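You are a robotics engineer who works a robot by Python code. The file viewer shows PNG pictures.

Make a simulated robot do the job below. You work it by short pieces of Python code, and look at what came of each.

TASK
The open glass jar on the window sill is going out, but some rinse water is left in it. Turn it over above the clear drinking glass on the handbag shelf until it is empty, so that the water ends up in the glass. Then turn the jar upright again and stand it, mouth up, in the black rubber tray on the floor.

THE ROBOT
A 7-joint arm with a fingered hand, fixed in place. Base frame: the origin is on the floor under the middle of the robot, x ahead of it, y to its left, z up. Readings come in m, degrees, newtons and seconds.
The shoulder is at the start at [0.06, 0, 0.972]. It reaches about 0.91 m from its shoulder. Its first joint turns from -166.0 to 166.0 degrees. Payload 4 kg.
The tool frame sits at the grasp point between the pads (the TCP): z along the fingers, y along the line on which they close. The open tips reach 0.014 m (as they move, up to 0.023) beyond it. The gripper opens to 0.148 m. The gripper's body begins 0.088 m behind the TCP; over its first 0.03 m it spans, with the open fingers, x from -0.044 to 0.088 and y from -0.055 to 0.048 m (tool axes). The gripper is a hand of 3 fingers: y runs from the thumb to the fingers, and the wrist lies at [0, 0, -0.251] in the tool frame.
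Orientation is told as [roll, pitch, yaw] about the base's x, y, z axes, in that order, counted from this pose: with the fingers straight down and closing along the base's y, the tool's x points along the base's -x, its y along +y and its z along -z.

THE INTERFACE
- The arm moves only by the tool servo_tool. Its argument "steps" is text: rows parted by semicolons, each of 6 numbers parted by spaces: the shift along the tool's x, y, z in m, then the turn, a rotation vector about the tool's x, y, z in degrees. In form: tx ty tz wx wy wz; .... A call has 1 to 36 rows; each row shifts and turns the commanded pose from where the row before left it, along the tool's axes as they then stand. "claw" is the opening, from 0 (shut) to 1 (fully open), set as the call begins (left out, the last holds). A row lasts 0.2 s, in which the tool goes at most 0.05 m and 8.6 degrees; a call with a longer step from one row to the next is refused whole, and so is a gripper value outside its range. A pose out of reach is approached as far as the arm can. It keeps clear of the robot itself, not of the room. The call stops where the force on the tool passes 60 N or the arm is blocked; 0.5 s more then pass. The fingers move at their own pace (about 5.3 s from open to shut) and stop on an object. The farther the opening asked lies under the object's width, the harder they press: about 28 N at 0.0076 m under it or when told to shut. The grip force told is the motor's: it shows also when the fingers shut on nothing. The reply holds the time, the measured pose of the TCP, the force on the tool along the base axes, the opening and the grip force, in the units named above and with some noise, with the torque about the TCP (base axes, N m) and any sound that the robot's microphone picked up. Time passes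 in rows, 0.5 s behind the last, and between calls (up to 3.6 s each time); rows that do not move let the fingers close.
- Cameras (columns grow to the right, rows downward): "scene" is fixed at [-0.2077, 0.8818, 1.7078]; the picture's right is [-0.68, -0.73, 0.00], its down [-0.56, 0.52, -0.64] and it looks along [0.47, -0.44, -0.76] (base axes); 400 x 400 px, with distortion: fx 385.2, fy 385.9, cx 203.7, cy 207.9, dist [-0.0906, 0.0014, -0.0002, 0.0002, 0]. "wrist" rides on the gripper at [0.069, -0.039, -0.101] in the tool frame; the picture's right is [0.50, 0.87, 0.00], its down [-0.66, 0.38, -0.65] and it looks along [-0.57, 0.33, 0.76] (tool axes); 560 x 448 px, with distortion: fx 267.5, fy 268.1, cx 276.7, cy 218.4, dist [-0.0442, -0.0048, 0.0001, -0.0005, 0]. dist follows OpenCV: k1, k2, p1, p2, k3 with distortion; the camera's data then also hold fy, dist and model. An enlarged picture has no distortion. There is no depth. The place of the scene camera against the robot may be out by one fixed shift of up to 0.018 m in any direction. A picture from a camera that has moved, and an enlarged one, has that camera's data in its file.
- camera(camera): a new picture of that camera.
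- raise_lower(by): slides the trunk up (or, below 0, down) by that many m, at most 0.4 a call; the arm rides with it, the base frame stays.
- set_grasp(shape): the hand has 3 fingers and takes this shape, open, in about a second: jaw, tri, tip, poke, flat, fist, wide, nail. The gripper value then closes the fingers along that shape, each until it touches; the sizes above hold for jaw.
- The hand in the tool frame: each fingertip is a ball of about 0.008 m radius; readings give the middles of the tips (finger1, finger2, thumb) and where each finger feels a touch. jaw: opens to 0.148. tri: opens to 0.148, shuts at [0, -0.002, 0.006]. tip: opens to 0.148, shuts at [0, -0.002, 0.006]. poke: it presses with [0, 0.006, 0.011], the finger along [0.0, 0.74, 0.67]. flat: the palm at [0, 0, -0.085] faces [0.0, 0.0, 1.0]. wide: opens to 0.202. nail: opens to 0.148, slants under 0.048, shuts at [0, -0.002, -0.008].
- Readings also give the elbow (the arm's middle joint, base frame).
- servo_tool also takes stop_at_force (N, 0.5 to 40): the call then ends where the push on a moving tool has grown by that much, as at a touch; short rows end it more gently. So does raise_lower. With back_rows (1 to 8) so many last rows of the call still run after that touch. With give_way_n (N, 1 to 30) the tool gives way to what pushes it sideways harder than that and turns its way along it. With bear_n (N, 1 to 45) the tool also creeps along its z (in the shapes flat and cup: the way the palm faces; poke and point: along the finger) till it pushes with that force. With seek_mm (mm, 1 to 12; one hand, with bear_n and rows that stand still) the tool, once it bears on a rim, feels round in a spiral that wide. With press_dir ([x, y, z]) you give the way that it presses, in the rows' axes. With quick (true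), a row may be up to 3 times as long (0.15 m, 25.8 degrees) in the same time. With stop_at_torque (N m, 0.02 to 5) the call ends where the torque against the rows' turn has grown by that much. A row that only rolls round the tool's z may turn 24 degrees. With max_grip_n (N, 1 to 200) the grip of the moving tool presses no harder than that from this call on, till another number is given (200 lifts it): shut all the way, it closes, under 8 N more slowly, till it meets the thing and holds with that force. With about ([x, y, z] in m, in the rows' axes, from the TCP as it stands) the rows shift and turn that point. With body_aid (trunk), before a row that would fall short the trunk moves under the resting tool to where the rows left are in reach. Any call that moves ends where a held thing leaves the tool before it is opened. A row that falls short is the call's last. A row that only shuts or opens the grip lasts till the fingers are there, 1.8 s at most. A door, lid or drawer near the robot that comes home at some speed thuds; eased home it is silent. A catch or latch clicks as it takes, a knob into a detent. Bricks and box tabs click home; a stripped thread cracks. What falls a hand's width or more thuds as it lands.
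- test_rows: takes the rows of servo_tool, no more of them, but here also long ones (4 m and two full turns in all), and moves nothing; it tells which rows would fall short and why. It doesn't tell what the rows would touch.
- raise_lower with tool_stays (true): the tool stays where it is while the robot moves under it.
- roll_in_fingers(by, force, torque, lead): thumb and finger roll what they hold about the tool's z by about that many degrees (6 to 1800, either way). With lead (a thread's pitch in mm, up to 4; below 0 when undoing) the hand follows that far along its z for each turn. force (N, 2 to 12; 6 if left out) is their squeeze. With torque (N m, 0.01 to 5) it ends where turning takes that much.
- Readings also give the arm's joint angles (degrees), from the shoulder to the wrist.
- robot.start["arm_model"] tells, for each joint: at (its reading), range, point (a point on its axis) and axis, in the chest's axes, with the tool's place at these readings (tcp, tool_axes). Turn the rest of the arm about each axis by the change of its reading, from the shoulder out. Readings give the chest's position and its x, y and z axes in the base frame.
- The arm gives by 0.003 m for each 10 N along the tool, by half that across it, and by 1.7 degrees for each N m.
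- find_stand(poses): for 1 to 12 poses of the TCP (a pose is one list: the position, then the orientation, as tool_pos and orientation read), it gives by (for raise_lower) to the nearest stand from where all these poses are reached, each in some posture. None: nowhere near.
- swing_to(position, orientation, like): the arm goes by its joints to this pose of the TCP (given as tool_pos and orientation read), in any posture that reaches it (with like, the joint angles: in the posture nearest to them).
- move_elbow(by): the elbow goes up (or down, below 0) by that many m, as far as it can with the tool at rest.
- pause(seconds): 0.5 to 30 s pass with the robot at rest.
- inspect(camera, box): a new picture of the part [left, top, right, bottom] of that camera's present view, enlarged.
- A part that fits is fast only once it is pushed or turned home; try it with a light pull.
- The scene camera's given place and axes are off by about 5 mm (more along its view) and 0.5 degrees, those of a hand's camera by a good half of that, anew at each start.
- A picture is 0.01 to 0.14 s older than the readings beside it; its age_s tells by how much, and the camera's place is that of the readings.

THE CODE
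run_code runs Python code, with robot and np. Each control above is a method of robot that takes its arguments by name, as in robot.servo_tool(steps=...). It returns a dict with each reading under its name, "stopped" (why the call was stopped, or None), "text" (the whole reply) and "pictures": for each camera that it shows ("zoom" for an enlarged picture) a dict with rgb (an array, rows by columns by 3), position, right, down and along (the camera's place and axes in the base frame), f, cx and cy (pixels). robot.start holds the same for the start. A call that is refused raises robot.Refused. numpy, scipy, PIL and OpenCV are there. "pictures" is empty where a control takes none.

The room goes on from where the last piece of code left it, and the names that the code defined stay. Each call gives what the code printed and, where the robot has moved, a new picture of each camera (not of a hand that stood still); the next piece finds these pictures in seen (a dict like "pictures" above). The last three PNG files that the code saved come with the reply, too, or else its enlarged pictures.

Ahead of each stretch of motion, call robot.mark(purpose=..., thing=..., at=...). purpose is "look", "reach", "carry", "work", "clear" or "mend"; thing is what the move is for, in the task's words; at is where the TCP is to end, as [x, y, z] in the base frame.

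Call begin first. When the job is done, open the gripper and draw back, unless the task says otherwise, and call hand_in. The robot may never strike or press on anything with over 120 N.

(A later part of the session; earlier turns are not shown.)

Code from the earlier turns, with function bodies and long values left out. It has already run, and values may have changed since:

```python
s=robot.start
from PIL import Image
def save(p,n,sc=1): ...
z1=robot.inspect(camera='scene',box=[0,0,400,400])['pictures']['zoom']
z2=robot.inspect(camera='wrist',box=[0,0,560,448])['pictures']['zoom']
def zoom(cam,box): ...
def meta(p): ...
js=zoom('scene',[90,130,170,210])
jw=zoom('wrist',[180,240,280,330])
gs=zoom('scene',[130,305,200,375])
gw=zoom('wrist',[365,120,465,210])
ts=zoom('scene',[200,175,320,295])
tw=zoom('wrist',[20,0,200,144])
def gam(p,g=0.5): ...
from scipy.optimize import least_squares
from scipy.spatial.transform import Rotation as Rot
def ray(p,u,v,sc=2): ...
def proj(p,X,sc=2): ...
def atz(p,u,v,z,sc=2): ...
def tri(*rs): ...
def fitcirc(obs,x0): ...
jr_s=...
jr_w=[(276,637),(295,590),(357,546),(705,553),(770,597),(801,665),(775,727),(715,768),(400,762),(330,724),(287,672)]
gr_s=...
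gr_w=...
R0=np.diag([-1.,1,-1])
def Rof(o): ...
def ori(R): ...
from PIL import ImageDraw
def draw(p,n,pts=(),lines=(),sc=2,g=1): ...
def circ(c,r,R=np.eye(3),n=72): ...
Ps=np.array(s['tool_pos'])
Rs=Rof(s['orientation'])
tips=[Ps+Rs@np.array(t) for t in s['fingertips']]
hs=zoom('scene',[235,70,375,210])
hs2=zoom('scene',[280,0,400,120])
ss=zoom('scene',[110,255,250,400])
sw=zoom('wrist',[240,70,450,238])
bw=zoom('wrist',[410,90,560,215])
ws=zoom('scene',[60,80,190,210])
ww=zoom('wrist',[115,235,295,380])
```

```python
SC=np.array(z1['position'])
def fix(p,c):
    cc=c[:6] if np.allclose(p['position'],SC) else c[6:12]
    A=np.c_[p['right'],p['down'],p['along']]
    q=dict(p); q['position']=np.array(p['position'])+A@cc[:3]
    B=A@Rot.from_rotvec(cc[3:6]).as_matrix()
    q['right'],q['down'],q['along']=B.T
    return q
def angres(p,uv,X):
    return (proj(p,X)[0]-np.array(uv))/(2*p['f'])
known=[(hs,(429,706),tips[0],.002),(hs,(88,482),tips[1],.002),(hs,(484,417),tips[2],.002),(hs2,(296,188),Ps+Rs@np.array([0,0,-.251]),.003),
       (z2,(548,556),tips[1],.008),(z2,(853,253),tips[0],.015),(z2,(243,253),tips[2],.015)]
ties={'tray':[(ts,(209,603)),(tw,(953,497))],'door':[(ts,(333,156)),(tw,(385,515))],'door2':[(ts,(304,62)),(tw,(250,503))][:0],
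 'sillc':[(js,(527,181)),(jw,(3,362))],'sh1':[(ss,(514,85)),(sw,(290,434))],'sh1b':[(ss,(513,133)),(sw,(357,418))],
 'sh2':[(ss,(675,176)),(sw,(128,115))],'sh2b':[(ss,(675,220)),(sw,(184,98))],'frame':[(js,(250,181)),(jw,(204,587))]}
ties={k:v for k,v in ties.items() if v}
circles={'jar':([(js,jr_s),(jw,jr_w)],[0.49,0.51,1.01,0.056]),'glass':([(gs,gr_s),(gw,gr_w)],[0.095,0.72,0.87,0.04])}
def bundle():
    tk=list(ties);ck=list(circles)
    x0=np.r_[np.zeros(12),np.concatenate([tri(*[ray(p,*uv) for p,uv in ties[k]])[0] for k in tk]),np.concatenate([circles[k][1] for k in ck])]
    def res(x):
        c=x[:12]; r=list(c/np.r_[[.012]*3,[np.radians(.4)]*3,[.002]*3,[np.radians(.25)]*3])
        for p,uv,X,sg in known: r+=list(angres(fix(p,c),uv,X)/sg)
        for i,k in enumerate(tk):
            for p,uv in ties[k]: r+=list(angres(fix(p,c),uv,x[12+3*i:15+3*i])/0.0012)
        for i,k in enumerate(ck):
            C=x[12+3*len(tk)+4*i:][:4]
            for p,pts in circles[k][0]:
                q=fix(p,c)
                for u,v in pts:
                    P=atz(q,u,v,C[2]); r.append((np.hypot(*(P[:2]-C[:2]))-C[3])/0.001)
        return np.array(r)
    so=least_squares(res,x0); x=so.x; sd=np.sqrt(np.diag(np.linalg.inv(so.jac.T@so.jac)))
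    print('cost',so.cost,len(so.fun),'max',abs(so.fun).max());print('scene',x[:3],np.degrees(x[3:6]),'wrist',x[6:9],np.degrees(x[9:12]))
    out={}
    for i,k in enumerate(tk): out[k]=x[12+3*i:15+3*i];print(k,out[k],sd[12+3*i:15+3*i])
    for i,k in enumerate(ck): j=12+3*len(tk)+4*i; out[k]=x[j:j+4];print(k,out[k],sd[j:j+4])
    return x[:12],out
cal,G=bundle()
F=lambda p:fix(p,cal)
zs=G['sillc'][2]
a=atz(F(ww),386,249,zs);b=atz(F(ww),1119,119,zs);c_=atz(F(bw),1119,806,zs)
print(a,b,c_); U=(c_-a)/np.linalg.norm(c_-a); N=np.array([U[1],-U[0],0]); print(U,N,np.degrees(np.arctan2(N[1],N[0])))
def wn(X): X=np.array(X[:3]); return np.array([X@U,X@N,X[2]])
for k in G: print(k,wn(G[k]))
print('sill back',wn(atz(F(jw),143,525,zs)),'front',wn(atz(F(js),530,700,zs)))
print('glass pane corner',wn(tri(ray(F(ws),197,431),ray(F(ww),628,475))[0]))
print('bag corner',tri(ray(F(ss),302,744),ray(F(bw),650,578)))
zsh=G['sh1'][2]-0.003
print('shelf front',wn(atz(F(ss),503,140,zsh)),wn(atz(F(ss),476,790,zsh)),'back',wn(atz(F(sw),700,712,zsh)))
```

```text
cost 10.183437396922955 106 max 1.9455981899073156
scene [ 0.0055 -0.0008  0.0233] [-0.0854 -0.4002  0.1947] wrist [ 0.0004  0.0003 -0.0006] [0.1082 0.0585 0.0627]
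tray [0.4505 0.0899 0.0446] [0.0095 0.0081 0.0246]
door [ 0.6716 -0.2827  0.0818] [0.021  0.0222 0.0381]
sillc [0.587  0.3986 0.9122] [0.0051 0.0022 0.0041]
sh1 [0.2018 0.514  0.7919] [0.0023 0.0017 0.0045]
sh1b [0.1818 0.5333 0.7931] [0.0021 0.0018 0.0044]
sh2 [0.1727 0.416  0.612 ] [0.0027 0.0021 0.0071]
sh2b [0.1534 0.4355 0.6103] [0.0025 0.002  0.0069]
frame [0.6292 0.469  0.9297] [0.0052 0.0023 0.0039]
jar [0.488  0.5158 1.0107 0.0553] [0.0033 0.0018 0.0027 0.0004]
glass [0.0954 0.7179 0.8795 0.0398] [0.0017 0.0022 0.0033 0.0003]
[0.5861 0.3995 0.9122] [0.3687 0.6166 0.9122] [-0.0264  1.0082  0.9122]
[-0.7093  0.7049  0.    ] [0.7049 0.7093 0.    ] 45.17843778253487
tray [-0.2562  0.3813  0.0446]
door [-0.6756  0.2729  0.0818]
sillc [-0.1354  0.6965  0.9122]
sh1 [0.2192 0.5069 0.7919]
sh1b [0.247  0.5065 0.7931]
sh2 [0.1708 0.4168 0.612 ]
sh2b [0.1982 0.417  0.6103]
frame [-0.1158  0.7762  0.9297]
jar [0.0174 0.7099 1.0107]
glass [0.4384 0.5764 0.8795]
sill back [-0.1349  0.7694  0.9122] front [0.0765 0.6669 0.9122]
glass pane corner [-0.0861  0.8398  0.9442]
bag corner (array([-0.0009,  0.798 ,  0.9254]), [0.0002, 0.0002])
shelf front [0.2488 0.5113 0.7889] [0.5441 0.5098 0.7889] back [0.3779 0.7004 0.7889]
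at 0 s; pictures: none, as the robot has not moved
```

```python
J=G['jar'];Gl=G['glass']
def sil(p,u,v,C):
    o,d=ray(p,u,v); t=((C[:2]-o[:2])@d[:2])/(d[:2]@d[:2]); P=o+t*d; return round(np.hypot(*(P[:2]-C[:2])),4),round(P[2],4)
for uv in [(349,270),(325,360),(288,485),(286,520),(286,580),(277,620),(833,320),(831,420),(825,560),(815,595),(803,630)]: print(uv,sil(F(jw),*uv,J))
for uv in [(146,390),(150,425),(175,500),(205,595),(585,320),(595,400),(602,510)]: print(uv,sil(F(js),*uv,J))
print('water',fitcirc([(F(js),[(204,530),(235,455),(310,397),(430,372),(520,393),(580,445)]),(F(jw),[(360,330),(400,400),(490,455),(610,472),(720,458)])],[.49,.51,.92,.055])[0])
draw(F(jw),'a.png',lines=[circ([J[0],J[1],z],r) for z,r in [(J[2],J[3]),(0.989,0.0595),(0.923,0.0595),(0.912,0.054)]])
draw(F(gw),'b.png',lines=[circ([Gl[0],Gl[1],z],r) for z,r in [(Gl[2],Gl[3]),(0.789,0.037)]])
```

```text
(349, 270) (np.float64(0.0587), np.float64(0.9195))
(325, 360) (np.float64(0.0592), np.float64(0.9455))
(288, 485) (np.float64(0.0605), np.float64(0.9792))
(286, 520) (np.float64(0.0591), np.float64(0.9876))
(286, 580) (np.float64(0.0561), np.float64(1.0015))
(277, 620) (np.float64(0.056), np.float64(1.011))
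(833, 320) (np.float64(0.0569), np.float64(0.9163))
(831, 420) (np.float64(0.058), np.float64(0.9453))
(825, 560) (np.float64(0.0587), np.float64(0.9826))
(815, 595) (np.float64(0.057), np.float64(0.9914))
(803, 630) (np.float64(0.0549), np.float64(0.9999))
(146, 390) (np.float64(0.0581), np.float64(0.9913))
(150, 425) (np.float64(0.0596), np.float64(0.979))
(175, 500) (np.float64(0.0588), np.float64(0.95))
(205, 595) (np.float64(0.0581), np.float64(0.9115))
(585, 320) (np.float64(0.0593), np.float64(0.9858))
(595, 400) (np.float64(0.0585), np.float64(0.9558))
(602, 510) (np.float64(0.0555), np.float64(0.9125))
water [0.4882 0.5158 0.926  0.0541]
at 0 s; pictures: a.png, b.png
```

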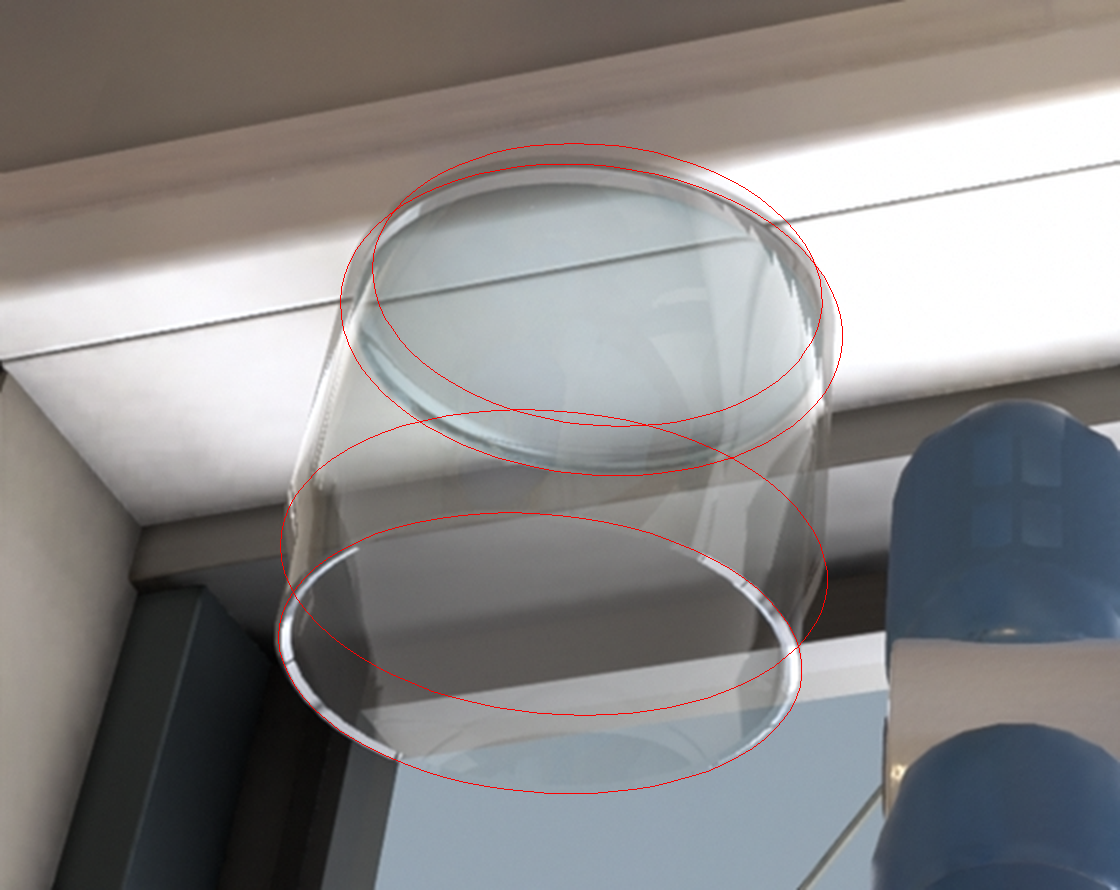

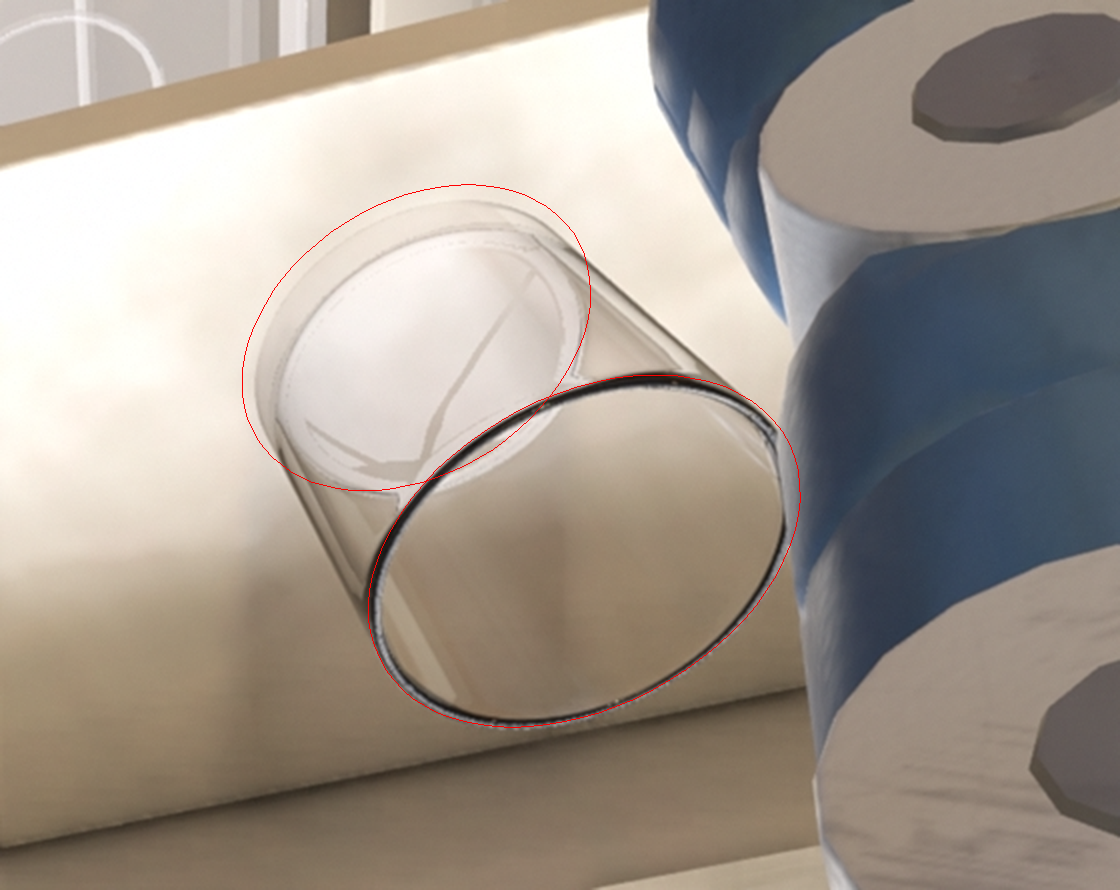

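```python
def onplane(p,u,v,fi,off):
    o,d=ray(p,u,v); o=Rs.T@(o-Ps); d=Rs.T@d
    e=np.array(s['fingertips'][fi])*[1,1,0]; e/=np.linalg.norm(e); n=np.cross(e,[0,0,1]); n*=np.sign(n@o)
    P=o+d*(off-n@o)/(n@d); return round(P@e,4),round(P[2],4)
for uv in [(876,270),(908,389),(838,392),(989,395),(828,280),(930,265)]: print(uv,onplane(F(z2),*uv,0,0.011))
for uv in [(840,690),(808,265),(870,215),(772,660),(830,440)]: print(uv,onplane(F(z2),*uv,0,0.0))
for uv in [(104,447),(148,378)]: print(uv,onplane(F(hs),*uv,1,0.011))
for uv in [(245,282),(88,482)]: print(uv,onplane(F(hs),*uv,1,0.0))
print('tray')
for uv in [(226,156),(207,605),(520,630),(660,430),(668,500)]: print(uv,atz(F(ts),*uv,0.02),wn(atz(F(ts),*uv,0.02)))
for uv in [(953,497),(848,213),(470,623),(175,210)]: print(uv,atz(F(tw),*uv,0.02),wn(atz(F(tw),*uv,0.02)))
rb=zoom('scene',[230,160,400,370]); 
draw(F(rb),'a.png',lines=[circ([0,0,z],r) for z,r in [(0.78,0.2),(0.1,0.3)]],pts=[[0.06,0,0.81],[0.06,0,0.972],[0.45,-0.12,0.01],[0.45,-0.12,0.3],[0.45,-0.12,0.6]],g=0.7)
rw=zoom('wrist',[0,0,280,224]); draw(F(rw),'b.png',lines=[circ([0,0,z],r) for z,r in [(0.78,0.2),(0.1,0.3)]],pts=[[0.45,-0.12,0.01],[0.45,-0.12,0.3],[0.45,-0.12,0.6]],g=0.7)
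```

```text
(876, 270) (np.float64(0.0756), np.float64(-0.0202))
(908, 389) (np.float64(0.0649), np.float64(-0.0502))
(838, 392) (np.float64(0.0577), np.float64(-0.0458))
(989, 395) (np.float64(0.0711), np.float64(-0.0558))
(828, 280) (np.float64(0.0689), np.float64(-0.0166))
(930, 265) (np.float64(0.0814), np.float64(-0.0254))
(840, 690) (np.float64(0.0405), np.float64(-0.0816))
(808, 265) (np.float64(0.074), np.float64(0.0095))
(870, 215) (np.float64(0.0923), np.float64(0.0185))
(772, 660) (np.float64(0.0343), np.float64(-0.0768))
(830, 440) (np.float64(0.0554), np.float64(-0.0449))
(104, 447) (np.float64(0.0778), np.float64(-0.0197))
(148, 378) (np.float64(0.0666), np.float64(-0.051))
(245, 282) (np.float64(0.0425), np.float64(-0.085))
(88, 482) (np.float64(0.0833), np.float64(0.0064))
tray
(226, 156) [ 0.7685 -0.2582  0.02  ] [-0.7271  0.3585  0.02  ]
(207, 605) [0.4598 0.0806 0.02  ] [-0.2693  0.3813  0.02  ]
(520, 630) [ 0.2825 -0.0763  0.02  ] [-0.2541  0.145   0.02  ]
(660, 430) [ 0.325  -0.3007  0.02  ] [-0.4425  0.0158  0.02  ]
(668, 500) [ 0.2789 -0.2517  0.02  ] [-0.3752  0.0181  0.02  ]
(953, 497) [0.4593 0.0848 0.02  ] [-0.266   0.3839  0.02  ]
(848, 213) [ 0.3137 -0.032   0.02  ] [-0.2451  0.1984  0.02  ]
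(470, 623) [ 0.7629 -0.2476  0.02  ] [-0.7157  0.3622  0.02  ]
(175, 210) [ 0.5573 -0.4563  0.02  ] [-0.7169  0.0692  0.02  ]
at 0 s; pictures: a.png, b.png
```

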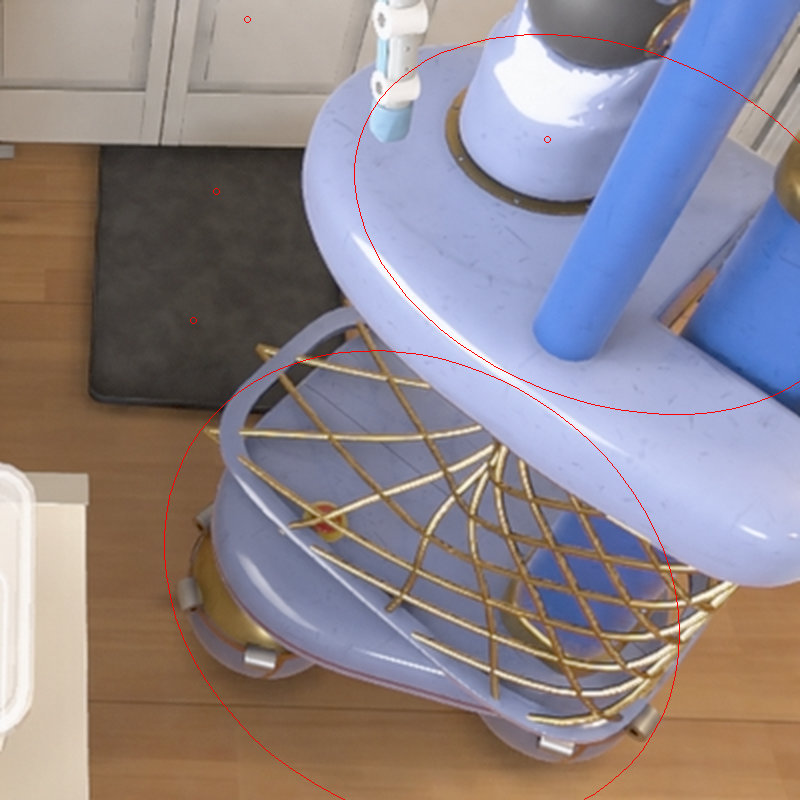

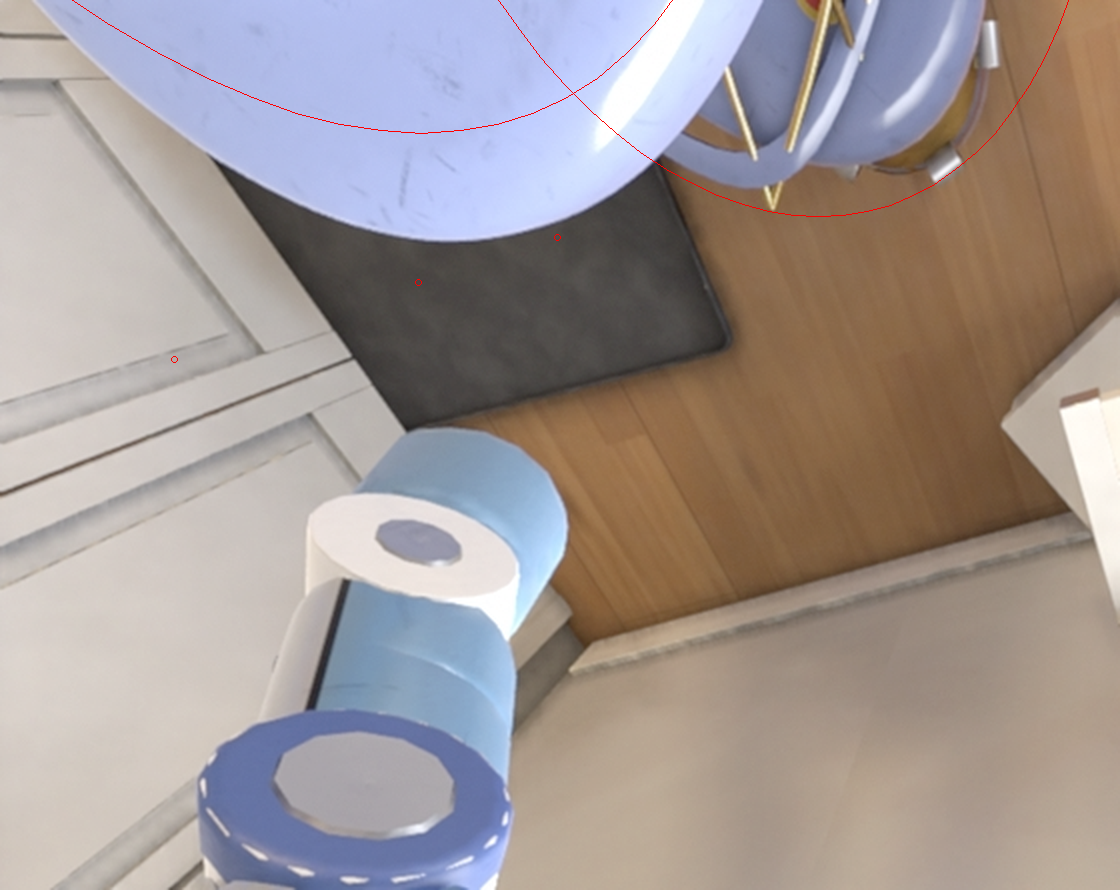

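```python
for uv,z in [((515,203),0.789),((650,578),0.925),((838,410),0.925),((790,490),0.937),((1000,780),0.925),((1030,785),0.937),((875,580),0.937),((1070,675),0.937),((660,268),0.85)]:
    print(uv,wn(atz(F(bw),*uv,z)))
for uv,z in [((302,744),0.925),((257,799),0.925),((362,799),0.935)]: print(uv,wn(atz(F(ss),*uv,z)))
print('box',wn(tri(ray(F(ss),590,175),ray(F(sw),320,285))[0]))
# water volume and pour onset
def rin(h): return np.interp(h,[0,0.005,0.068,0.083,0.093],[0.052,0.0555,0.0562,0.0528,0.0528])
def cap(th):
    th=np.radians(th); h=np.linspace(0,0.093,400); r=rin(h)
    x0=0.0528-(0.093-h)/np.tan(th); x0=np.clip(x0,-r,r)
    A=r*r*np.arccos(x0/r)-x0*np.sqrt(r*r-x0*x0); return np.trapezoid(A,h)*1e6 if hasattr(np,'trapezoid') else np.trapz(A,h)*1e6
print([(t,round(cap(t),1)) for t in (55,60,65,70,72,75,78,80,83,86,90,95,100,105)])
Z=np.array([0,0,1.])
# jar surface in jar frame (origin mouth centre, z up)
prof=[(0,0.0553),(-0.01,0.0556),(-0.018,0.0575),(-0.025,0.0593)]+[(z,0.059) for z in np.arange(-0.03,-0.091,-0.005)]+[(-0.095,0.057),(-0.098,0.053)]+[(-0.098,r) for r in np.arange(0.005,0.05,0.006)]
JP=np.vstack([circ([0,0,z],r) for z,r in prof])
def dbox(P,lo,hi): return np.linalg.norm(np.maximum(0,np.maximum(np.array(lo)-P,P-np.array(hi))),axis=1)
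W=np.c_[U,N,Z]
b0=atz(F(bw),650,578,0.925); b1=atz(F(bw),1000,780,0.925); bl=(b1-b0)/np.linalg.norm(b1-b0); bn=np.cross(Z,bl)
print('bag axes',wn(bl),wn(bn),'bottom corner',(atz(F(bw),515,203,0.789)-b0)@np.c_[bl,bn])
def clear(P,rad=0):
    Q=P@W; B=np.c_[(P-b0)@bl,(P-b0)@bn,P[:,2]]
    rr=np.hypot(*(P[:,:2]-Gl[:2]).T)
    d={'sill':dbox(Q,[-0.17,0.665,0.86],[2,0.9,0.913]),'pane':0.82-Q[:,1],'wall':dbox(Q,[-2,0.695,0],[2,0.9,0.9]),'jamb':dbox(Q,[-2,0.695,0],[-0.135,0.9,3]),
       'shelf':dbox(Q,[0.217,0.505,0.75],[1.2,0.7,0.794]),'low':np.minimum(dbox(Q,[0.168,0.415,0.57],[1.2,0.7,0.613]),dbox(Q,[0.21,0.44,0.6],[1.2,0.7,0.70])),
       'bag':np.minimum(dbox(B,[0,-0.008,0.78],[0.2,0.08,0.937]),dbox(B,[0.035,0.015,0.9],[0.16,0.045,1.01])),
       'glass':np.hypot(np.maximum(0,rr-Gl[3]),np.maximum(0,P[:,2]-Gl[2]))}
    return {k:round(float((v-rad).min()),4) for k,v in d.items()}
def jarR(th,az):
    D=np.array([np.cos(np.radians(az)),np.sin(np.radians(az)),0]); L=np.cross(Z,D)
    return Rot.from_rotvec(L*np.radians(th)).as_matrix()@np.c_[D,L,Z],D
LIP=np.array([0.054,0,0])
for az in (-55,-65,-70,-75,-80,-90):
    row=[]
    for th in (60,65,70,75,80,85,90,100):
        R,D=jarR(th,az)
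        for z in np.arange(0.89,1.05,0.002):
            lip=np.r_[Gl[:2],z]-0.01*D
            c=clear((JP-LIP)@R.T+lip)
            if min(c.values())>=0.012: break
        row.append((th,round(float(z-Gl[2]),3),min(c,key=c.get)))
    print(az,row)
```

```text
(515, 203) [0.5986 0.525  0.789 ]
(650, 578) [0.5635 0.5655 0.925 ]
(838, 410) [0.5934 0.5265 0.925 ]
(790, 490) [0.5789 0.5378 0.937 ]
(1000, 780) [0.6774 0.6628 0.925 ]
(1030, 785) [0.6726 0.6541 0.937 ]
(875, 580) [0.6078 0.5709 0.937 ]
(1070, 675) [0.6672 0.6159 0.937 ]
(660, 268) [0.5995 0.5219 0.85  ]
(302, 744) [0.563  0.5656 0.925 ]
(257, 799) [0.5808 0.5791 0.925 ]
(362, 799) [0.582  0.5423 0.935 ]
box [0.2433 0.4678 0.7455]
[(55, np.float64(258.7)), (60, np.float64(203.9)), (65, np.float64(156.1)), (70, np.float64(114.4)), (72, np.float64(99.4)), (75, np.float64(78.4)), (78, np.float64(59.4)), (80, np.float64(47.8)), (83, np.float64(32.2)), (86, np.float64(18.7)), (90, np.float64(5.3)), (95, np.float64(0.2)), (100, np.float64(0.0)), (105, np.float64(0.0))]
bag axes [0.7602 0.6497 0.    ] [ 0.6497 -0.7602  0.    ] bottom corner [0.0003 0.0536]
-55 [(60, 0.092, 'bag'), (65, 0.088, 'bag'), (70, 0.084, 'bag'), (75, 0.082, 'bag'), (80, 0.076, 'bag'), (85, 0.068, 'bag'), (90, 0.058, 'bag'), (100, 0.014, 'bag')]
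-65 [(60, 0.098, 'bag'), (65, 0.092, 'bag'), (70, 0.086, 'bag'), (75, 0.078, 'bag'), (80, 0.07, 'bag'), (85, 0.062, 'bag'), (90, 0.054, 'bag'), (100, 0.032, 'bag')]
-70 [(60, 0.094, 'bag'), (65, 0.086, 'bag'), (70, 0.078, 'bag'), (75, 0.07, 'bag'), (80, 0.062, 'bag'), (85, 0.054, 'bag'), (90, 0.044, 'bag'), (100, 0.026, 'bag')]
-75 [(60, 0.084, 'bag'), (65, 0.076, 'bag'), (70, 0.068, 'bag'), (75, 0.06, 'sill'), (80, 0.052, 'sill'), (85, 0.044, 'sill'), (90, 0.036, 'sill'), (100, 0.02, 'sill')]
-80 [(60, 0.086, 'sill'), (65, 0.078, 'sill'), (70, 0.072, 'sill'), (75, 0.064, 'sill'), (80, 0.056, 'sill'), (85, 0.048, 'sill'), (90, 0.04, 'sill'), (100, 0.024, 'sill')]
-90 [(60, 0.09, 'sill'), (65, 0.084, 'sill'), (70, 0.078, 'sill'), (75, 0.07, 'sill'), (80, 0.062, 'sill'), (85, 0.054, 'sill'), (90, 0.046, 'sill'), (100, 0.03, 'sill')]
at 0 s; pictures: none, as the robot has not moved
```

```python
am=s['arm_model']; q0=np.array(am['at']); PT=np.array(am['point']); AX=np.array(am['axis']); AX/=np.linalg.norm(AX,axis=1)[:,None]
def fk(q,ch):
    R=np.eye(3);t=np.array(ch,float);pts=[];axs=[]
    for i in range(7):
        pts.append(R@PT[i]+t);axs.append(R@AX[i])
        Ri=Rot.from_rotvec(AX[i]*np.radians(q[i]-q0[i])).as_matrix()
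        t=R@(PT[i]-Ri@PT[i])+t;R=R@Ri
    return R@np.array(am['tcp'])+t,R@np.array(am['tool_axes']).T,np.array(pts),np.array(axs)
def ik(q,ch,P,R):
    q=np.array(q,float)
    for _ in range(60):
        p,r,pts,axs=fk(q,ch); e=np.r_[P-p,0.3*Rot.from_matrix(R@r.T).as_rotvec()]
        if np.linalg.norm(e)<1e-4:break
        Jm=np.vstack([np.cross(axs,p-pts).T,0.3*axs.T])
        q+=np.degrees(np.clip(Jm.T@np.linalg.solve(Jm@Jm.T+1e-4*np.eye(6),e),-.1,.1))
    return q,np.linalg.norm(e)
def rows(P,R,poses):
    out=[]
    for p,r in poses:
        out.append(np.r_[R.T@(p-P),np.degrees(Rot.from_matrix(R.T@r).as_rotvec())]);P,R=p,r
    return np.array(out)
def txt(rw): return '; '.join(' '.join('%.5f'%x for x in r) for r in rw)
def slerp(Ra,Rb,t): return Ra@Rot.from_rotvec(t*Rot.from_matrix(Ra.T@Rb).as_rotvec()).as_matrix()
def graspR(lean,yaw=-42):
    R=Rof([0,0,yaw]); L=-R[:,1]
    return Rot.from_rotvec(np.cross(Z,L)*np.radians(lean)).as_matrix()@R
def graspP(R): return np.r_[J[:2],J[2]-0.033]-0.0115*R[:,2]
for lean in (0,3,5,7,9,12):
    R=graspR(lean);P=graspP(R)
    r=robot.find_stand(poses=[list(P)+list(ori(R)),list(P+[0,0,0.05])+list(ori(R))])
    w=P-0.251*R[:,2]; print(lean,P,ori(R),np.linalg.norm(w-[0.061,0,1.152]),np.linalg.norm(w+[0,0,.06]-[0.061,0,1.152]),r['text'])
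```

```text
0 [0.488  0.5158 0.9892] [  0.   0. -42.] 0.6754015514360191 0.6858202286059021 by: None
3 [0.4876 0.5154 0.9892] [  3.   0. -42.] 0.6617475475650574 0.67234572753607 by: None
5 [0.4873 0.5151 0.9891] [  5.   0. -42.] 0.6526118984241805 0.6632982385304316 by: None
7 [0.4871 0.5148 0.9891] [  7.   0. -42.] 0.6434618358373785 0.6542098044502095 by: None
9 [0.4868 0.5145 0.989 ] [  9.   0. -42.] 0.6343081253666226 0.6450900021839869 by: None
12 [0.4864 0.514  0.9889] [ 12.   0. -42.] 0.6205954349173586 0.6313734818205866 by: None
at 0 s; pictures: scene, wrist
```

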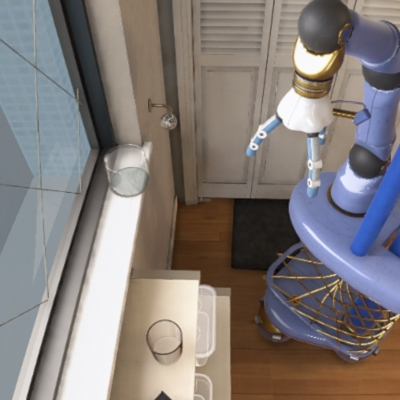

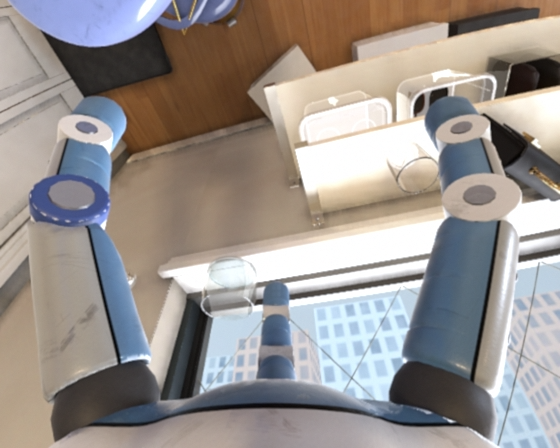

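```python
for lean in (7,9,12,14,16,20,25,30,45):
    R=graspR(lean);P=graspP(R)
    r=robot.find_stand(poses=[[float(x) for x in list(P)+list(ori(R))]]); print(lean,r['text'])
for lean in (3,5,7,9,12):
    R=graspR(lean);P=graspP(R)
    r=robot.test_rows(steps=txt(rows(Ps,Rs,[(P+[0,0,0.06-0.18],R),(P-[0,0,0.18],R)]))); print(lean,'equiv',r['text'])
R=graspR(7);P=graspP(R)
r=robot.test_rows(steps=txt(rows(Ps,Rs,[(P+[0,0,0.06],R),(P,R)]))); print({k:v for k,v in r.items() if k!='pictures'})
```

```text
7 by: None
9 by: None
12 by: None
14 by: 0.1
16 by: 0.1
20 by: 0.1
25 by: 0.1
30 by: 0.1
45 by: 0.0
3 equiv would fall short: row 1, 2 (row 1: the arm is stretched; short by 0.015 m and 1.0 degrees; another posture of the arm reaches the last pose; with body_aid the robot looks for a place from which the rows are in reach)
fingertips at the last pose, as now bent (base frame): [[0.463, 0.592, 0.806], [0.568, 0.497, 0.806], [0.433, 0.453, 0.799]]
5 equiv every row is in reach
fingertips at the last pose, as now bent (base frame): [[0.463, 0.592, 0.807], [0.568, 0.497, 0.807], [0.433, 0.453, 0.796]]
7 equiv every row is in reach
fingertips at the last pose, as now bent (base frame): [[0.462, 0.591, 0.809], [0.568, 0.496, 0.809], [0.433, 0.453, 0.794]]
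9 equiv every row is in reach
fingertips at the last pose, as now bent (base frame): [[0.462, 0.591, 0.81], [0.568, 0.496, 0.81], [0.433, 0.453, 0.791]]
12 equiv every row is in reach
fingertips at the last pose, as now bent (base frame): [[0.462, 0.591, 0.812], [0.567, 0.496, 0.812], [0.434, 0.454, 0.786]]
{'stopped': None, 'text': 'would fall short: row 1, 2 (row 1: the arm is stretched; short by 0.12 m and 12.0 degrees; the last pose is in reach with the trunk moved by 0.1 m; with body_aid the robot looks for a place from which the rows are in reach)\nfingertips at the last pose, as now bent (base frame): [[0.462, 0.591, 0.989], [0.568, 0.496, 0.989], [0.433, 0.453, 0.974]]', 'would fall short': 'row 1, 2 (row 1: the arm is stretched; short by 0.12 m and 12.0 degrees; the last pose is in reach with the trunk moved by 0.1 m; with body_aid the robot looks for a place from which the rows are in reach)', 'fingertips at the last pose, as now bent (base frame)': [[0.462, 0.591, 0.989], [0.568, 0.496, 0.989], [0.433, 0.453, 0.974]]}
at 0 s; pictures: scene, wrist
```

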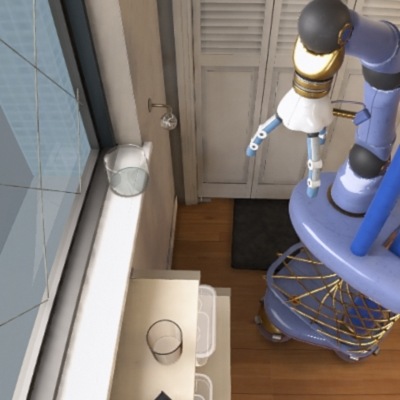

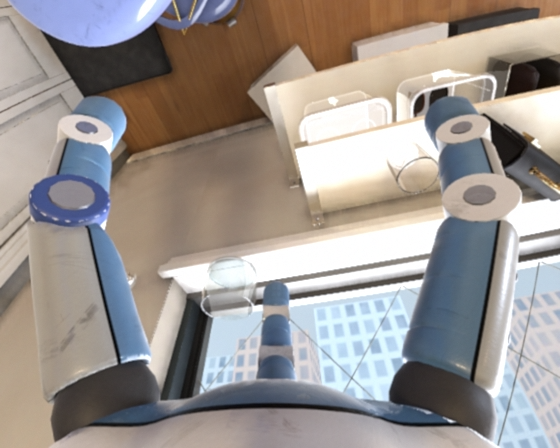

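```python
Rg=graspR(6.5);Pg=graspP(Rg)
def setgrasp(P,R,mouth,up=Z):
    global JR,JT
    g=R@np.array([-0.866,-0.5,0]); g-=up*(g@up); g/=np.linalg.norm(g)
    JR=R.T@np.c_[g,np.cross(up,g),up]; JT=R.T@(np.array(mouth)-P)
setgrasp(Pg,Rg,J[:3]); print(JT,JR)
def toolfor(lip,th,az):
    Rj,D=jarR(th,az); R=Rj@JR.T; return np.array(lip)-Rj@LIP-R@JT,R
def pourpose(th,az=-87):
    h=np.interp(th,[0,30,50,60,70,80,90,100,110,130],[0.18,0.135,0.10,0.088,0.075,0.06,0.044,0.032,0.03,0.04])
    b=np.interp(th,[0,60,90,110],[0.012,0.012,0.01,0.002])
    D=jarR(th,az)[1]; return toolfor(np.r_[Gl[:2],Gl[2]+h]-b*D,th,az)
HP=[];HR=[]
for a in (30,150,270):
    e=np.array([np.cos(np.radians(a)),np.sin(np.radians(a)),0])
    for r,z,rad in [(0.067,0.0115,.009),(0.066,-0.015,.014),(0.060,-0.0475,.015),(0.05,-0.07,.012),(0.036,-0.1,.022)]: HP.append(r*e+z*Z);HR.append(rad)
for z,rad in [(-0.115,.045),(-0.14,.042),(-0.17,.04),(-0.2,.05),(-0.251,.055)]: HP.append(z*Z);HR.append(rad)
HP.append([0.078,-0.045,-0.113]);HR.append(0.025);HP=np.array(HP);HR=np.array(HR)
def allclear(P,R,q=None,ch=None,jar=True):
    o={}
    if jar: c=clear((JP@JR.T+JT)@R.T+P);k=min(c,key=c.get);o['jar']=(k,c[k])
    c=clear(HP@R.T+P,HR);k=min(c,key=c.get);o['hand']=(k,c[k])
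    if q is not None:
        pts=fk(q,ch)[2]; c=clear(np.linspace(pts[3],pts[5],12),0.06);k=min(c,key=c.get);o['arm']=(k,c[k])
    return o
ch=np.array(s['chest position'])+[0,0,0.18]
path=[(Pg+[0,0,0.06],Rg),(Pg,Rg),(Pg+[-0.01,-0.01,0.04],Rg)]+[pourpose(t) for t in (20,30,40,50,60,70,80,90,100,110,115,120,125,130)]
q=ik(q0,ch,Ps,Rs)[0];pp=(Ps,Rs)
for P,R in path:
    for t in np.linspace(0,1,11)[1:]: q,e=ik(q,ch,pp[0]+t*(P-pp[0]),slerp(pp[1],R,t))
    pp=(P,R); print(P,q.round(0),round(e,4),allclear(P,R,q,ch))
print(robot.test_rows(steps=txt(rows(Ps,Rs,[(P-[0,0,0.18],R) for P,R in path])))['text'])
```

```text
[ 0.      0.0037 -0.0213] [[-0.8674 -0.4976  0.    ]
 [-0.4944  0.8618  0.1132]
 [-0.0563  0.0982 -0.9936]]
[0.4871 0.5148 1.0491] [-53.  63. -11.  29.  10.  82.  -0.] 0.0 {'jar': ('pane', 0.0509), 'hand': ('pane', 0.0636), 'arm': ('pane', 0.0798)}
[0.4871 0.5148 0.9891] [-54.  63. -11.  39.  10.  72.  -1.] 0.0 {'jar': ('sill', 0.0), 'hand': ('sill', 0.0521), 'arm': ('pane', 0.0798)}
[0.4771 0.5048 1.0291] [-55.  57. -11.  44.  10.  73.  -1.] 0.0 {'jar': ('sill', 0.0397), 'hand': ('pane', 0.0777), 'arm': ('jamb', 0.0937)}
[0.0906 0.7872 1.0275] [-85.  82. -29.   9.  25.  78.  57.] 0.0733 {'jar': ('bag', 0.0335), 'hand': ('bag', 0.0691), 'arm': ('pane', 0.193)}
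[0.0907 0.7867 1.0225] [-86.  85. -48.  -7.  43.  66.  61.] 0.0 {'jar': ('sill', 0.0269), 'hand': ('bag', 0.0598), 'arm': ('bag', 0.2416)}
[0.0908 0.7845 1.0148] [-77.  96. -50. -32.  39.  63.  72.] 0.0 {'jar': ('sill', 0.0186), 'hand': ('bag', 0.0501), 'arm': ('bag', 0.243)}
[0.091  0.7805 1.0065] [-71. 104. -52. -45.  32.  55.  80.] 0.0 {'jar': ('sill', 0.0119), 'hand': ('bag', 0.042), 'arm': ('glass', 0.2337)}
[0.0913 0.7751 1.003 ] [-67. 111. -53. -54.  22.  47.  88.] 0.0 {'jar': ('sill', 0.0112), 'hand': ('bag', 0.0388), 'arm': ('glass', 0.208)}
[0.0917 0.7676 0.9973] [-65. 118. -53. -60.   8.  37.  97.] 0.0 {'jar': ('sill', 0.0115), 'hand': ('bag', 0.0366), 'arm': ('glass', 0.1824)}
[0.0921 0.7589 0.9883] [-65. 127. -47. -62. -12.  26. 107.] 0.0 {'jar': ('sill', 0.0112), 'hand': ('bag', 0.035), 'arm': ('glass', 0.1578)}
[0.0926 0.7493 0.9769] [-74. 138. -27. -60. -44.  11. 121.] 0.0 {'jar': ('sill', 0.0112), 'hand': ('sill', 0.0274), 'arm': ('shelf', 0.133)}
[0.0933 0.7358 0.9678] [-104.  140.   34.  -56.  -61.  -17.  102.] 0.0 {'jar': ('sill', 0.0161), 'hand': ('sill', 0.0252), 'arm': ('shelf', 0.0927)}
[0.0941 0.7218 0.967 ] [-108.  139.   47.  -50.  -51.  -34.   86.] 0.0 {'jar': ('glass', 0.0288), 'hand': ('glass', 0.0275), 'arm': ('shelf', 0.0638)}
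[0.0943 0.7168 0.9695] [-107.  138.   49.  -45.  -48.  -42.   82.] 0.0 {'jar': ('glass', 0.0313), 'hand': ('glass', 0.0272), 'arm': ('shelf', 0.0518)}
[0.0946 0.7118 0.9715] [-106.  136.   50.  -40.  -46.  -50.   79.] 0.0 {'jar': ('glass', 0.0339), 'hand': ('glass', 0.0242), 'arm': ('shelf', 0.0404)}
[0.0948 0.7069 0.9731] [-103.  135.   51.  -34.  -45.  -58.   76.] 0.0 {'jar': ('glass', 0.0364), 'hand': ('glass', 0.0209), 'arm': ('shelf', 0.03)}
[0.0951 0.7021 0.9743] [-100.  133.   51.  -26.  -44.  -67.   73.] 0.0001 {'jar': ('glass', 0.039), 'hand': ('glass', 0.0173), 'arm': ('shelf', 0.0208)}
would fall short: row 4, 5 (row 4: the arm is stretched; short by 0.081 m and 5.0 degrees; another posture of the arm reaches the last pose; with body_aid the robot looks for a place from which the rows are in reach)
fingertips at the last pose, as now bent (base frame): [[0.099, 0.649, 0.859], [0.166, 0.732, 0.764], [0.024, 0.735, 0.774]]
at 0 s; pictures: scene, wrist
```

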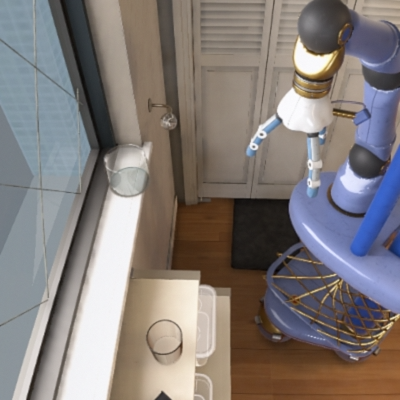

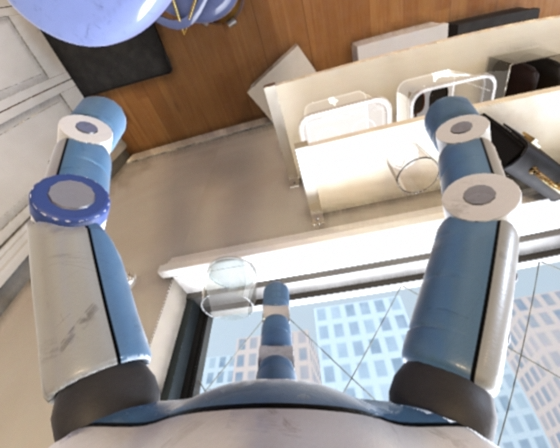

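```python
A=(Pg+[-0.01,-0.01,0.04],Rg);B=pourpose(52)
mid=[(A[0]+t*(B[0]-A[0])+np.sin(np.pi*t)*(-0.03*N+0.02*Z),slerp(A[1],B[1],t)) for t in (0.25,0.5,0.75,1)]
path=[(Pg+[0,0,0.06],Rg),(Pg,Rg),A]+mid+[pourpose(t) for t in (60,70,80,90,100,110,115,120,125,130)]
q=ik(q0,ch,Ps,Rs)[0];pp=(Ps,Rs)
for P,R in path:
    for t in np.linspace(0,1,11)[1:]: q,e=ik(q,ch,pp[0]+t*(P-pp[0]),slerp(pp[1],R,t))
    pp=(P,R); print(P,q.round(0),round(e,4),allclear(P,R,q,ch))
print(robot.test_rows(steps=txt(rows(Ps,Rs,[(P-[0,0,0.18],R) for P,R in path])))['text'])
```

```text
[0.4871 0.5148 1.0491] [-53.  63. -11.  29.  10.  82.  -0.] 0.0 {'jar': ('pane', 0.0509), 'hand': ('pane', 0.0636), 'arm': ('pane', 0.0798)}
[0.4871 0.5148 0.9891] [-54.  63. -11.  39.  10.  72.  -1.] 0.0 {'jar': ('sill', 0.0), 'hand': ('sill', 0.0521), 'arm': ('pane', 0.0798)}
[0.4771 0.5048 1.0291] [-55.  57. -11.  44.  10.  73.  -1.] 0.0 {'jar': ('sill', 0.0397), 'hand': ('pane', 0.0777), 'arm': ('jamb', 0.0937)}
[0.3657 0.5585 1.0374] [-63.  43.  -8.  71.  15.  51.   6.] 0.0 {'jar': ('sill', 0.0401), 'hand': ('sill', 0.1019), 'arm': ('pane', 0.1676)}
[0.2629 0.6209 1.0375] [-71.  38.  -4.  83.  22.  31.  13.] 0.0 {'jar': ('sill', 0.0405), 'hand': ('sill', 0.0961), 'arm': ('pane', 0.2292)}
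[0.1726 0.6958 1.0258] [-79.  43.  -0.  84.  27.  12.  19.] 0.0 {'jar': ('sill', 0.0308), 'hand': ('sill', 0.0799), 'arm': ('pane', 0.2718)}
[0.091  0.7796 1.0059] [-88.  55.   0.  73.  32.  -4.  25.] 0.0 {'jar': ('sill', 0.0117), 'hand': ('bag', 0.0412), 'arm': ('glass', 0.2286)}
[0.0913 0.7751 1.003 ] [-78.  56.  17.  80.  20. -20.  26.] 0.0 {'jar': ('sill', 0.0112), 'hand': ('bag', 0.0388), 'arm': ('glass', 0.208)}
[0.0917 0.7676 0.9973] [-72.  60.  24.  85.   6. -37.  33.] 0.0 {'jar': ('sill', 0.0115), 'hand': ('bag', 0.0366), 'arm': ('glass', 0.1824)}
[0.0921 0.7589 0.9883] [-70.  66.  26.  87.  -4. -52.  37.] 0.0 {'jar': ('sill', 0.0112), 'hand': ('bag', 0.035), 'arm': ('glass', 0.1578)}
[0.0926 0.7493 0.9769] [-70.  73.  26.  85. -11. -66.  41.] 0.0001 {'jar': ('sill', 0.0112), 'hand': ('sill', 0.0274), 'arm': ('shelf', 0.133)}
[0.0933 0.7358 0.9678] [-70.  80.  25.  81. -17. -78.  43.] 0.0001 {'jar': ('sill', 0.0161), 'hand': ('sill', 0.0252), 'arm': ('shelf', 0.0928)}
[0.0941 0.7218 0.967 ] [-71.  87.  24.  75. -21. -88.  45.] 0.0001 {'jar': ('glass', 0.0288), 'hand': ('glass', 0.0275), 'arm': ('shelf', 0.0638)}
[0.0943 0.7168 0.9695] [-72.  90.  24.  71. -23. -92.  46.] 0.0 {'jar': ('glass', 0.0313), 'hand': ('glass', 0.0272), 'arm': ('shelf', 0.0517)}
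[0.0946 0.7118 0.9715] [-73.  93.  24.  65. -24. -96.  48.] 0.0 {'jar': ('glass', 0.0339), 'hand': ('glass', 0.0242), 'arm': ('shelf', 0.0404)}
[0.0948 0.7069 0.9731] [-74.  97.  24.  59. -26. -98.  49.] 0.0 {'jar': ('glass', 0.0364), 'hand': ('glass', 0.0209), 'arm': ('shelf', 0.03)}
[0.0951 0.7021 0.9743] [ -76.  101.   24.   52.  -27. -100.   51.] 0.0 {'jar': ('glass', 0.039), 'hand': ('glass', 0.0173), 'arm': ('shelf', 0.0208)}
every row is in reach
fingertips at the last pose, as now bent (base frame): [[0.099, 0.649, 0.859], [0.166, 0.732, 0.764], [0.024, 0.735, 0.774]]
at 0 s; pictures: scene, wrist
```

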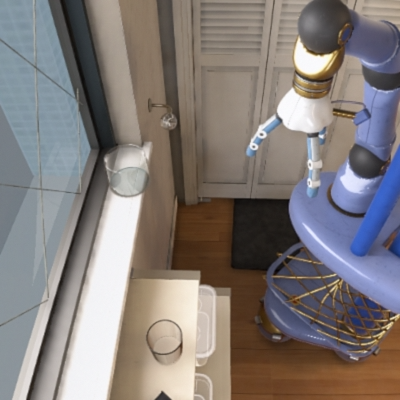

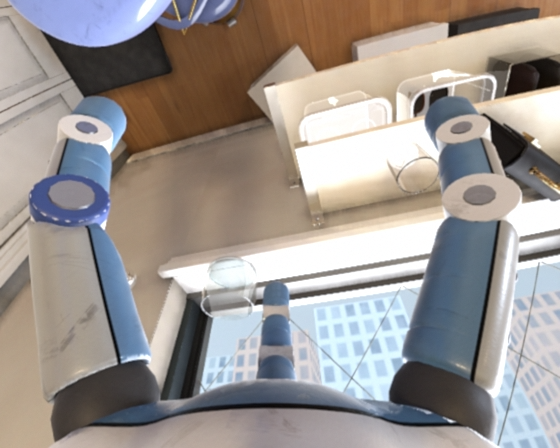

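```python
def show(r):
    global last
    last=r
    print({k:v for k,v in r.items() if k not in('pictures','text','chest axes')})
    return r
def cur(): return np.array(last['tool_pos']),Rof(last['orientation'])
def bez(pts,t):
    pts=[np.array(p,float) for p in pts]
    while len(pts)>1: pts=[(1-t)*a+t*b for a,b in zip(pts,pts[1:])]
    return pts[0]
def ease(n): t=np.arange(1,n+1)/n; return t*t*(3-2*t)
fl=lambda P:[round(float(x),4) for x in P]
pre=Pg+[-0.002,-0.002,0.065]
robot.mark(purpose='reach',thing='open glass jar',at=fl(pre))
show(robot.raise_lower(by=0.18,tool_stays=True))
P,R=cur()
poses=[(bez([P,pre+[-0.07,-0.04,0.10],pre],t),slerp(R,Rg,min(1,t*1.1))) for t in ease(20)]
rw=rows(P,R,poses); print(np.linalg.norm(rw[:,:3],axis=1).max())
t=robot.test_rows(steps=txt(rw))['text'];print(t)
if t.startswith('every') and last['chest position'][2]>1.14: show(robot.servo_tool(steps=txt(rw),claw=1))
print(pre,ori(Rg))
```

```text
{'stopped': None, 'time_s': 3.1, 'tool_pos': [0.0699, 0.3912, 1.2066], 'orientation': [0.0, 0.0, 0.1], 'contact_force': [0.7, 0.3, 0.1], 'torque': [-0.02, -0.01, 0.05], 'grip_width': 0.148, 'grip_force': 0.0, 'shape': 'jaw', 'fingertips': [[0.0708, 0.0413, 0.0055], [-0.071, 0.0411, 0.0059], [0.0004, -0.082, 0.0065]], 'joint angles': [-84.9, 5.0, 3.9, 95.9, -0.3, 79.2, -1.2], 'elbow': [0.0648, 0.0692, 1.4813], 'trunk travel left (down, up)': [-0.587, 0.003], 'chest position': [0.0006, 0.0006, 1.1502]}
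0.03868804754375998
every row is in reach
fingertips at the last pose, as now bent (base frame): [[0.46, 0.589, 1.055], [0.565, 0.494, 1.055], [0.431, 0.451, 1.041]]
{'stopped': None, 'time_s': 7.4, 'tool_pos': [0.4869, 0.5113, 1.0556], 'orientation': [6.4, 0.0, -41.9], 'contact_force': [0.8, -0.5, 0.3], 'torque': [0.01, 0.02, -0.04], 'grip_width': 0.148, 'grip_force': 0.1, 'shape': 'jaw', 'fingertips': [[0.0708, 0.0413, 0.0055], [-0.071, 0.0411, 0.0059], [0.0004, -0.082, 0.0065]], 'joint angles': [-53.3, 60.8, -10.8, 32.3, 9.4, 80.9, -0.6], 'elbow': [0.2494, 0.2453, 1.2841], "joints allow a turn about the tool's z of": [180.0, -180.0], 'trunk travel left (down, up)': [-0.587, 0.003], 'chest position': [0.0007, 0.0007, 1.1506]}
[0.4851 0.5128 1.0541] [  6.5   0.  -42. ]
at 7 s; pictures: scene, wrist
```

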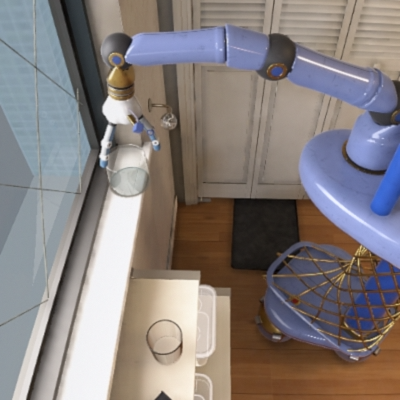

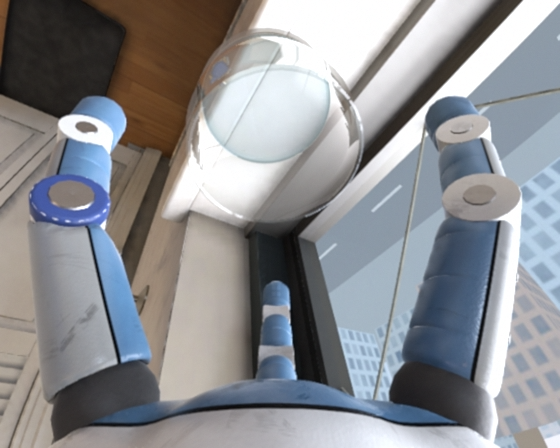

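```python
jw2=zoom('wrist',[140,15,415,235]); draw(F(jw2),'a.png',lines=[circ(J[:3],J[3])],pts=[G['sillc'],G['frame']]); save(jw2,'b.png',2)
tw2=zoom('wrist',[0,0,175,140]); draw(F(tw2),'c.png',pts=[G['tray'],G['door']],g=0.6)
```

```text
at 7 s; pictures: a.png, b.png, c.png
```

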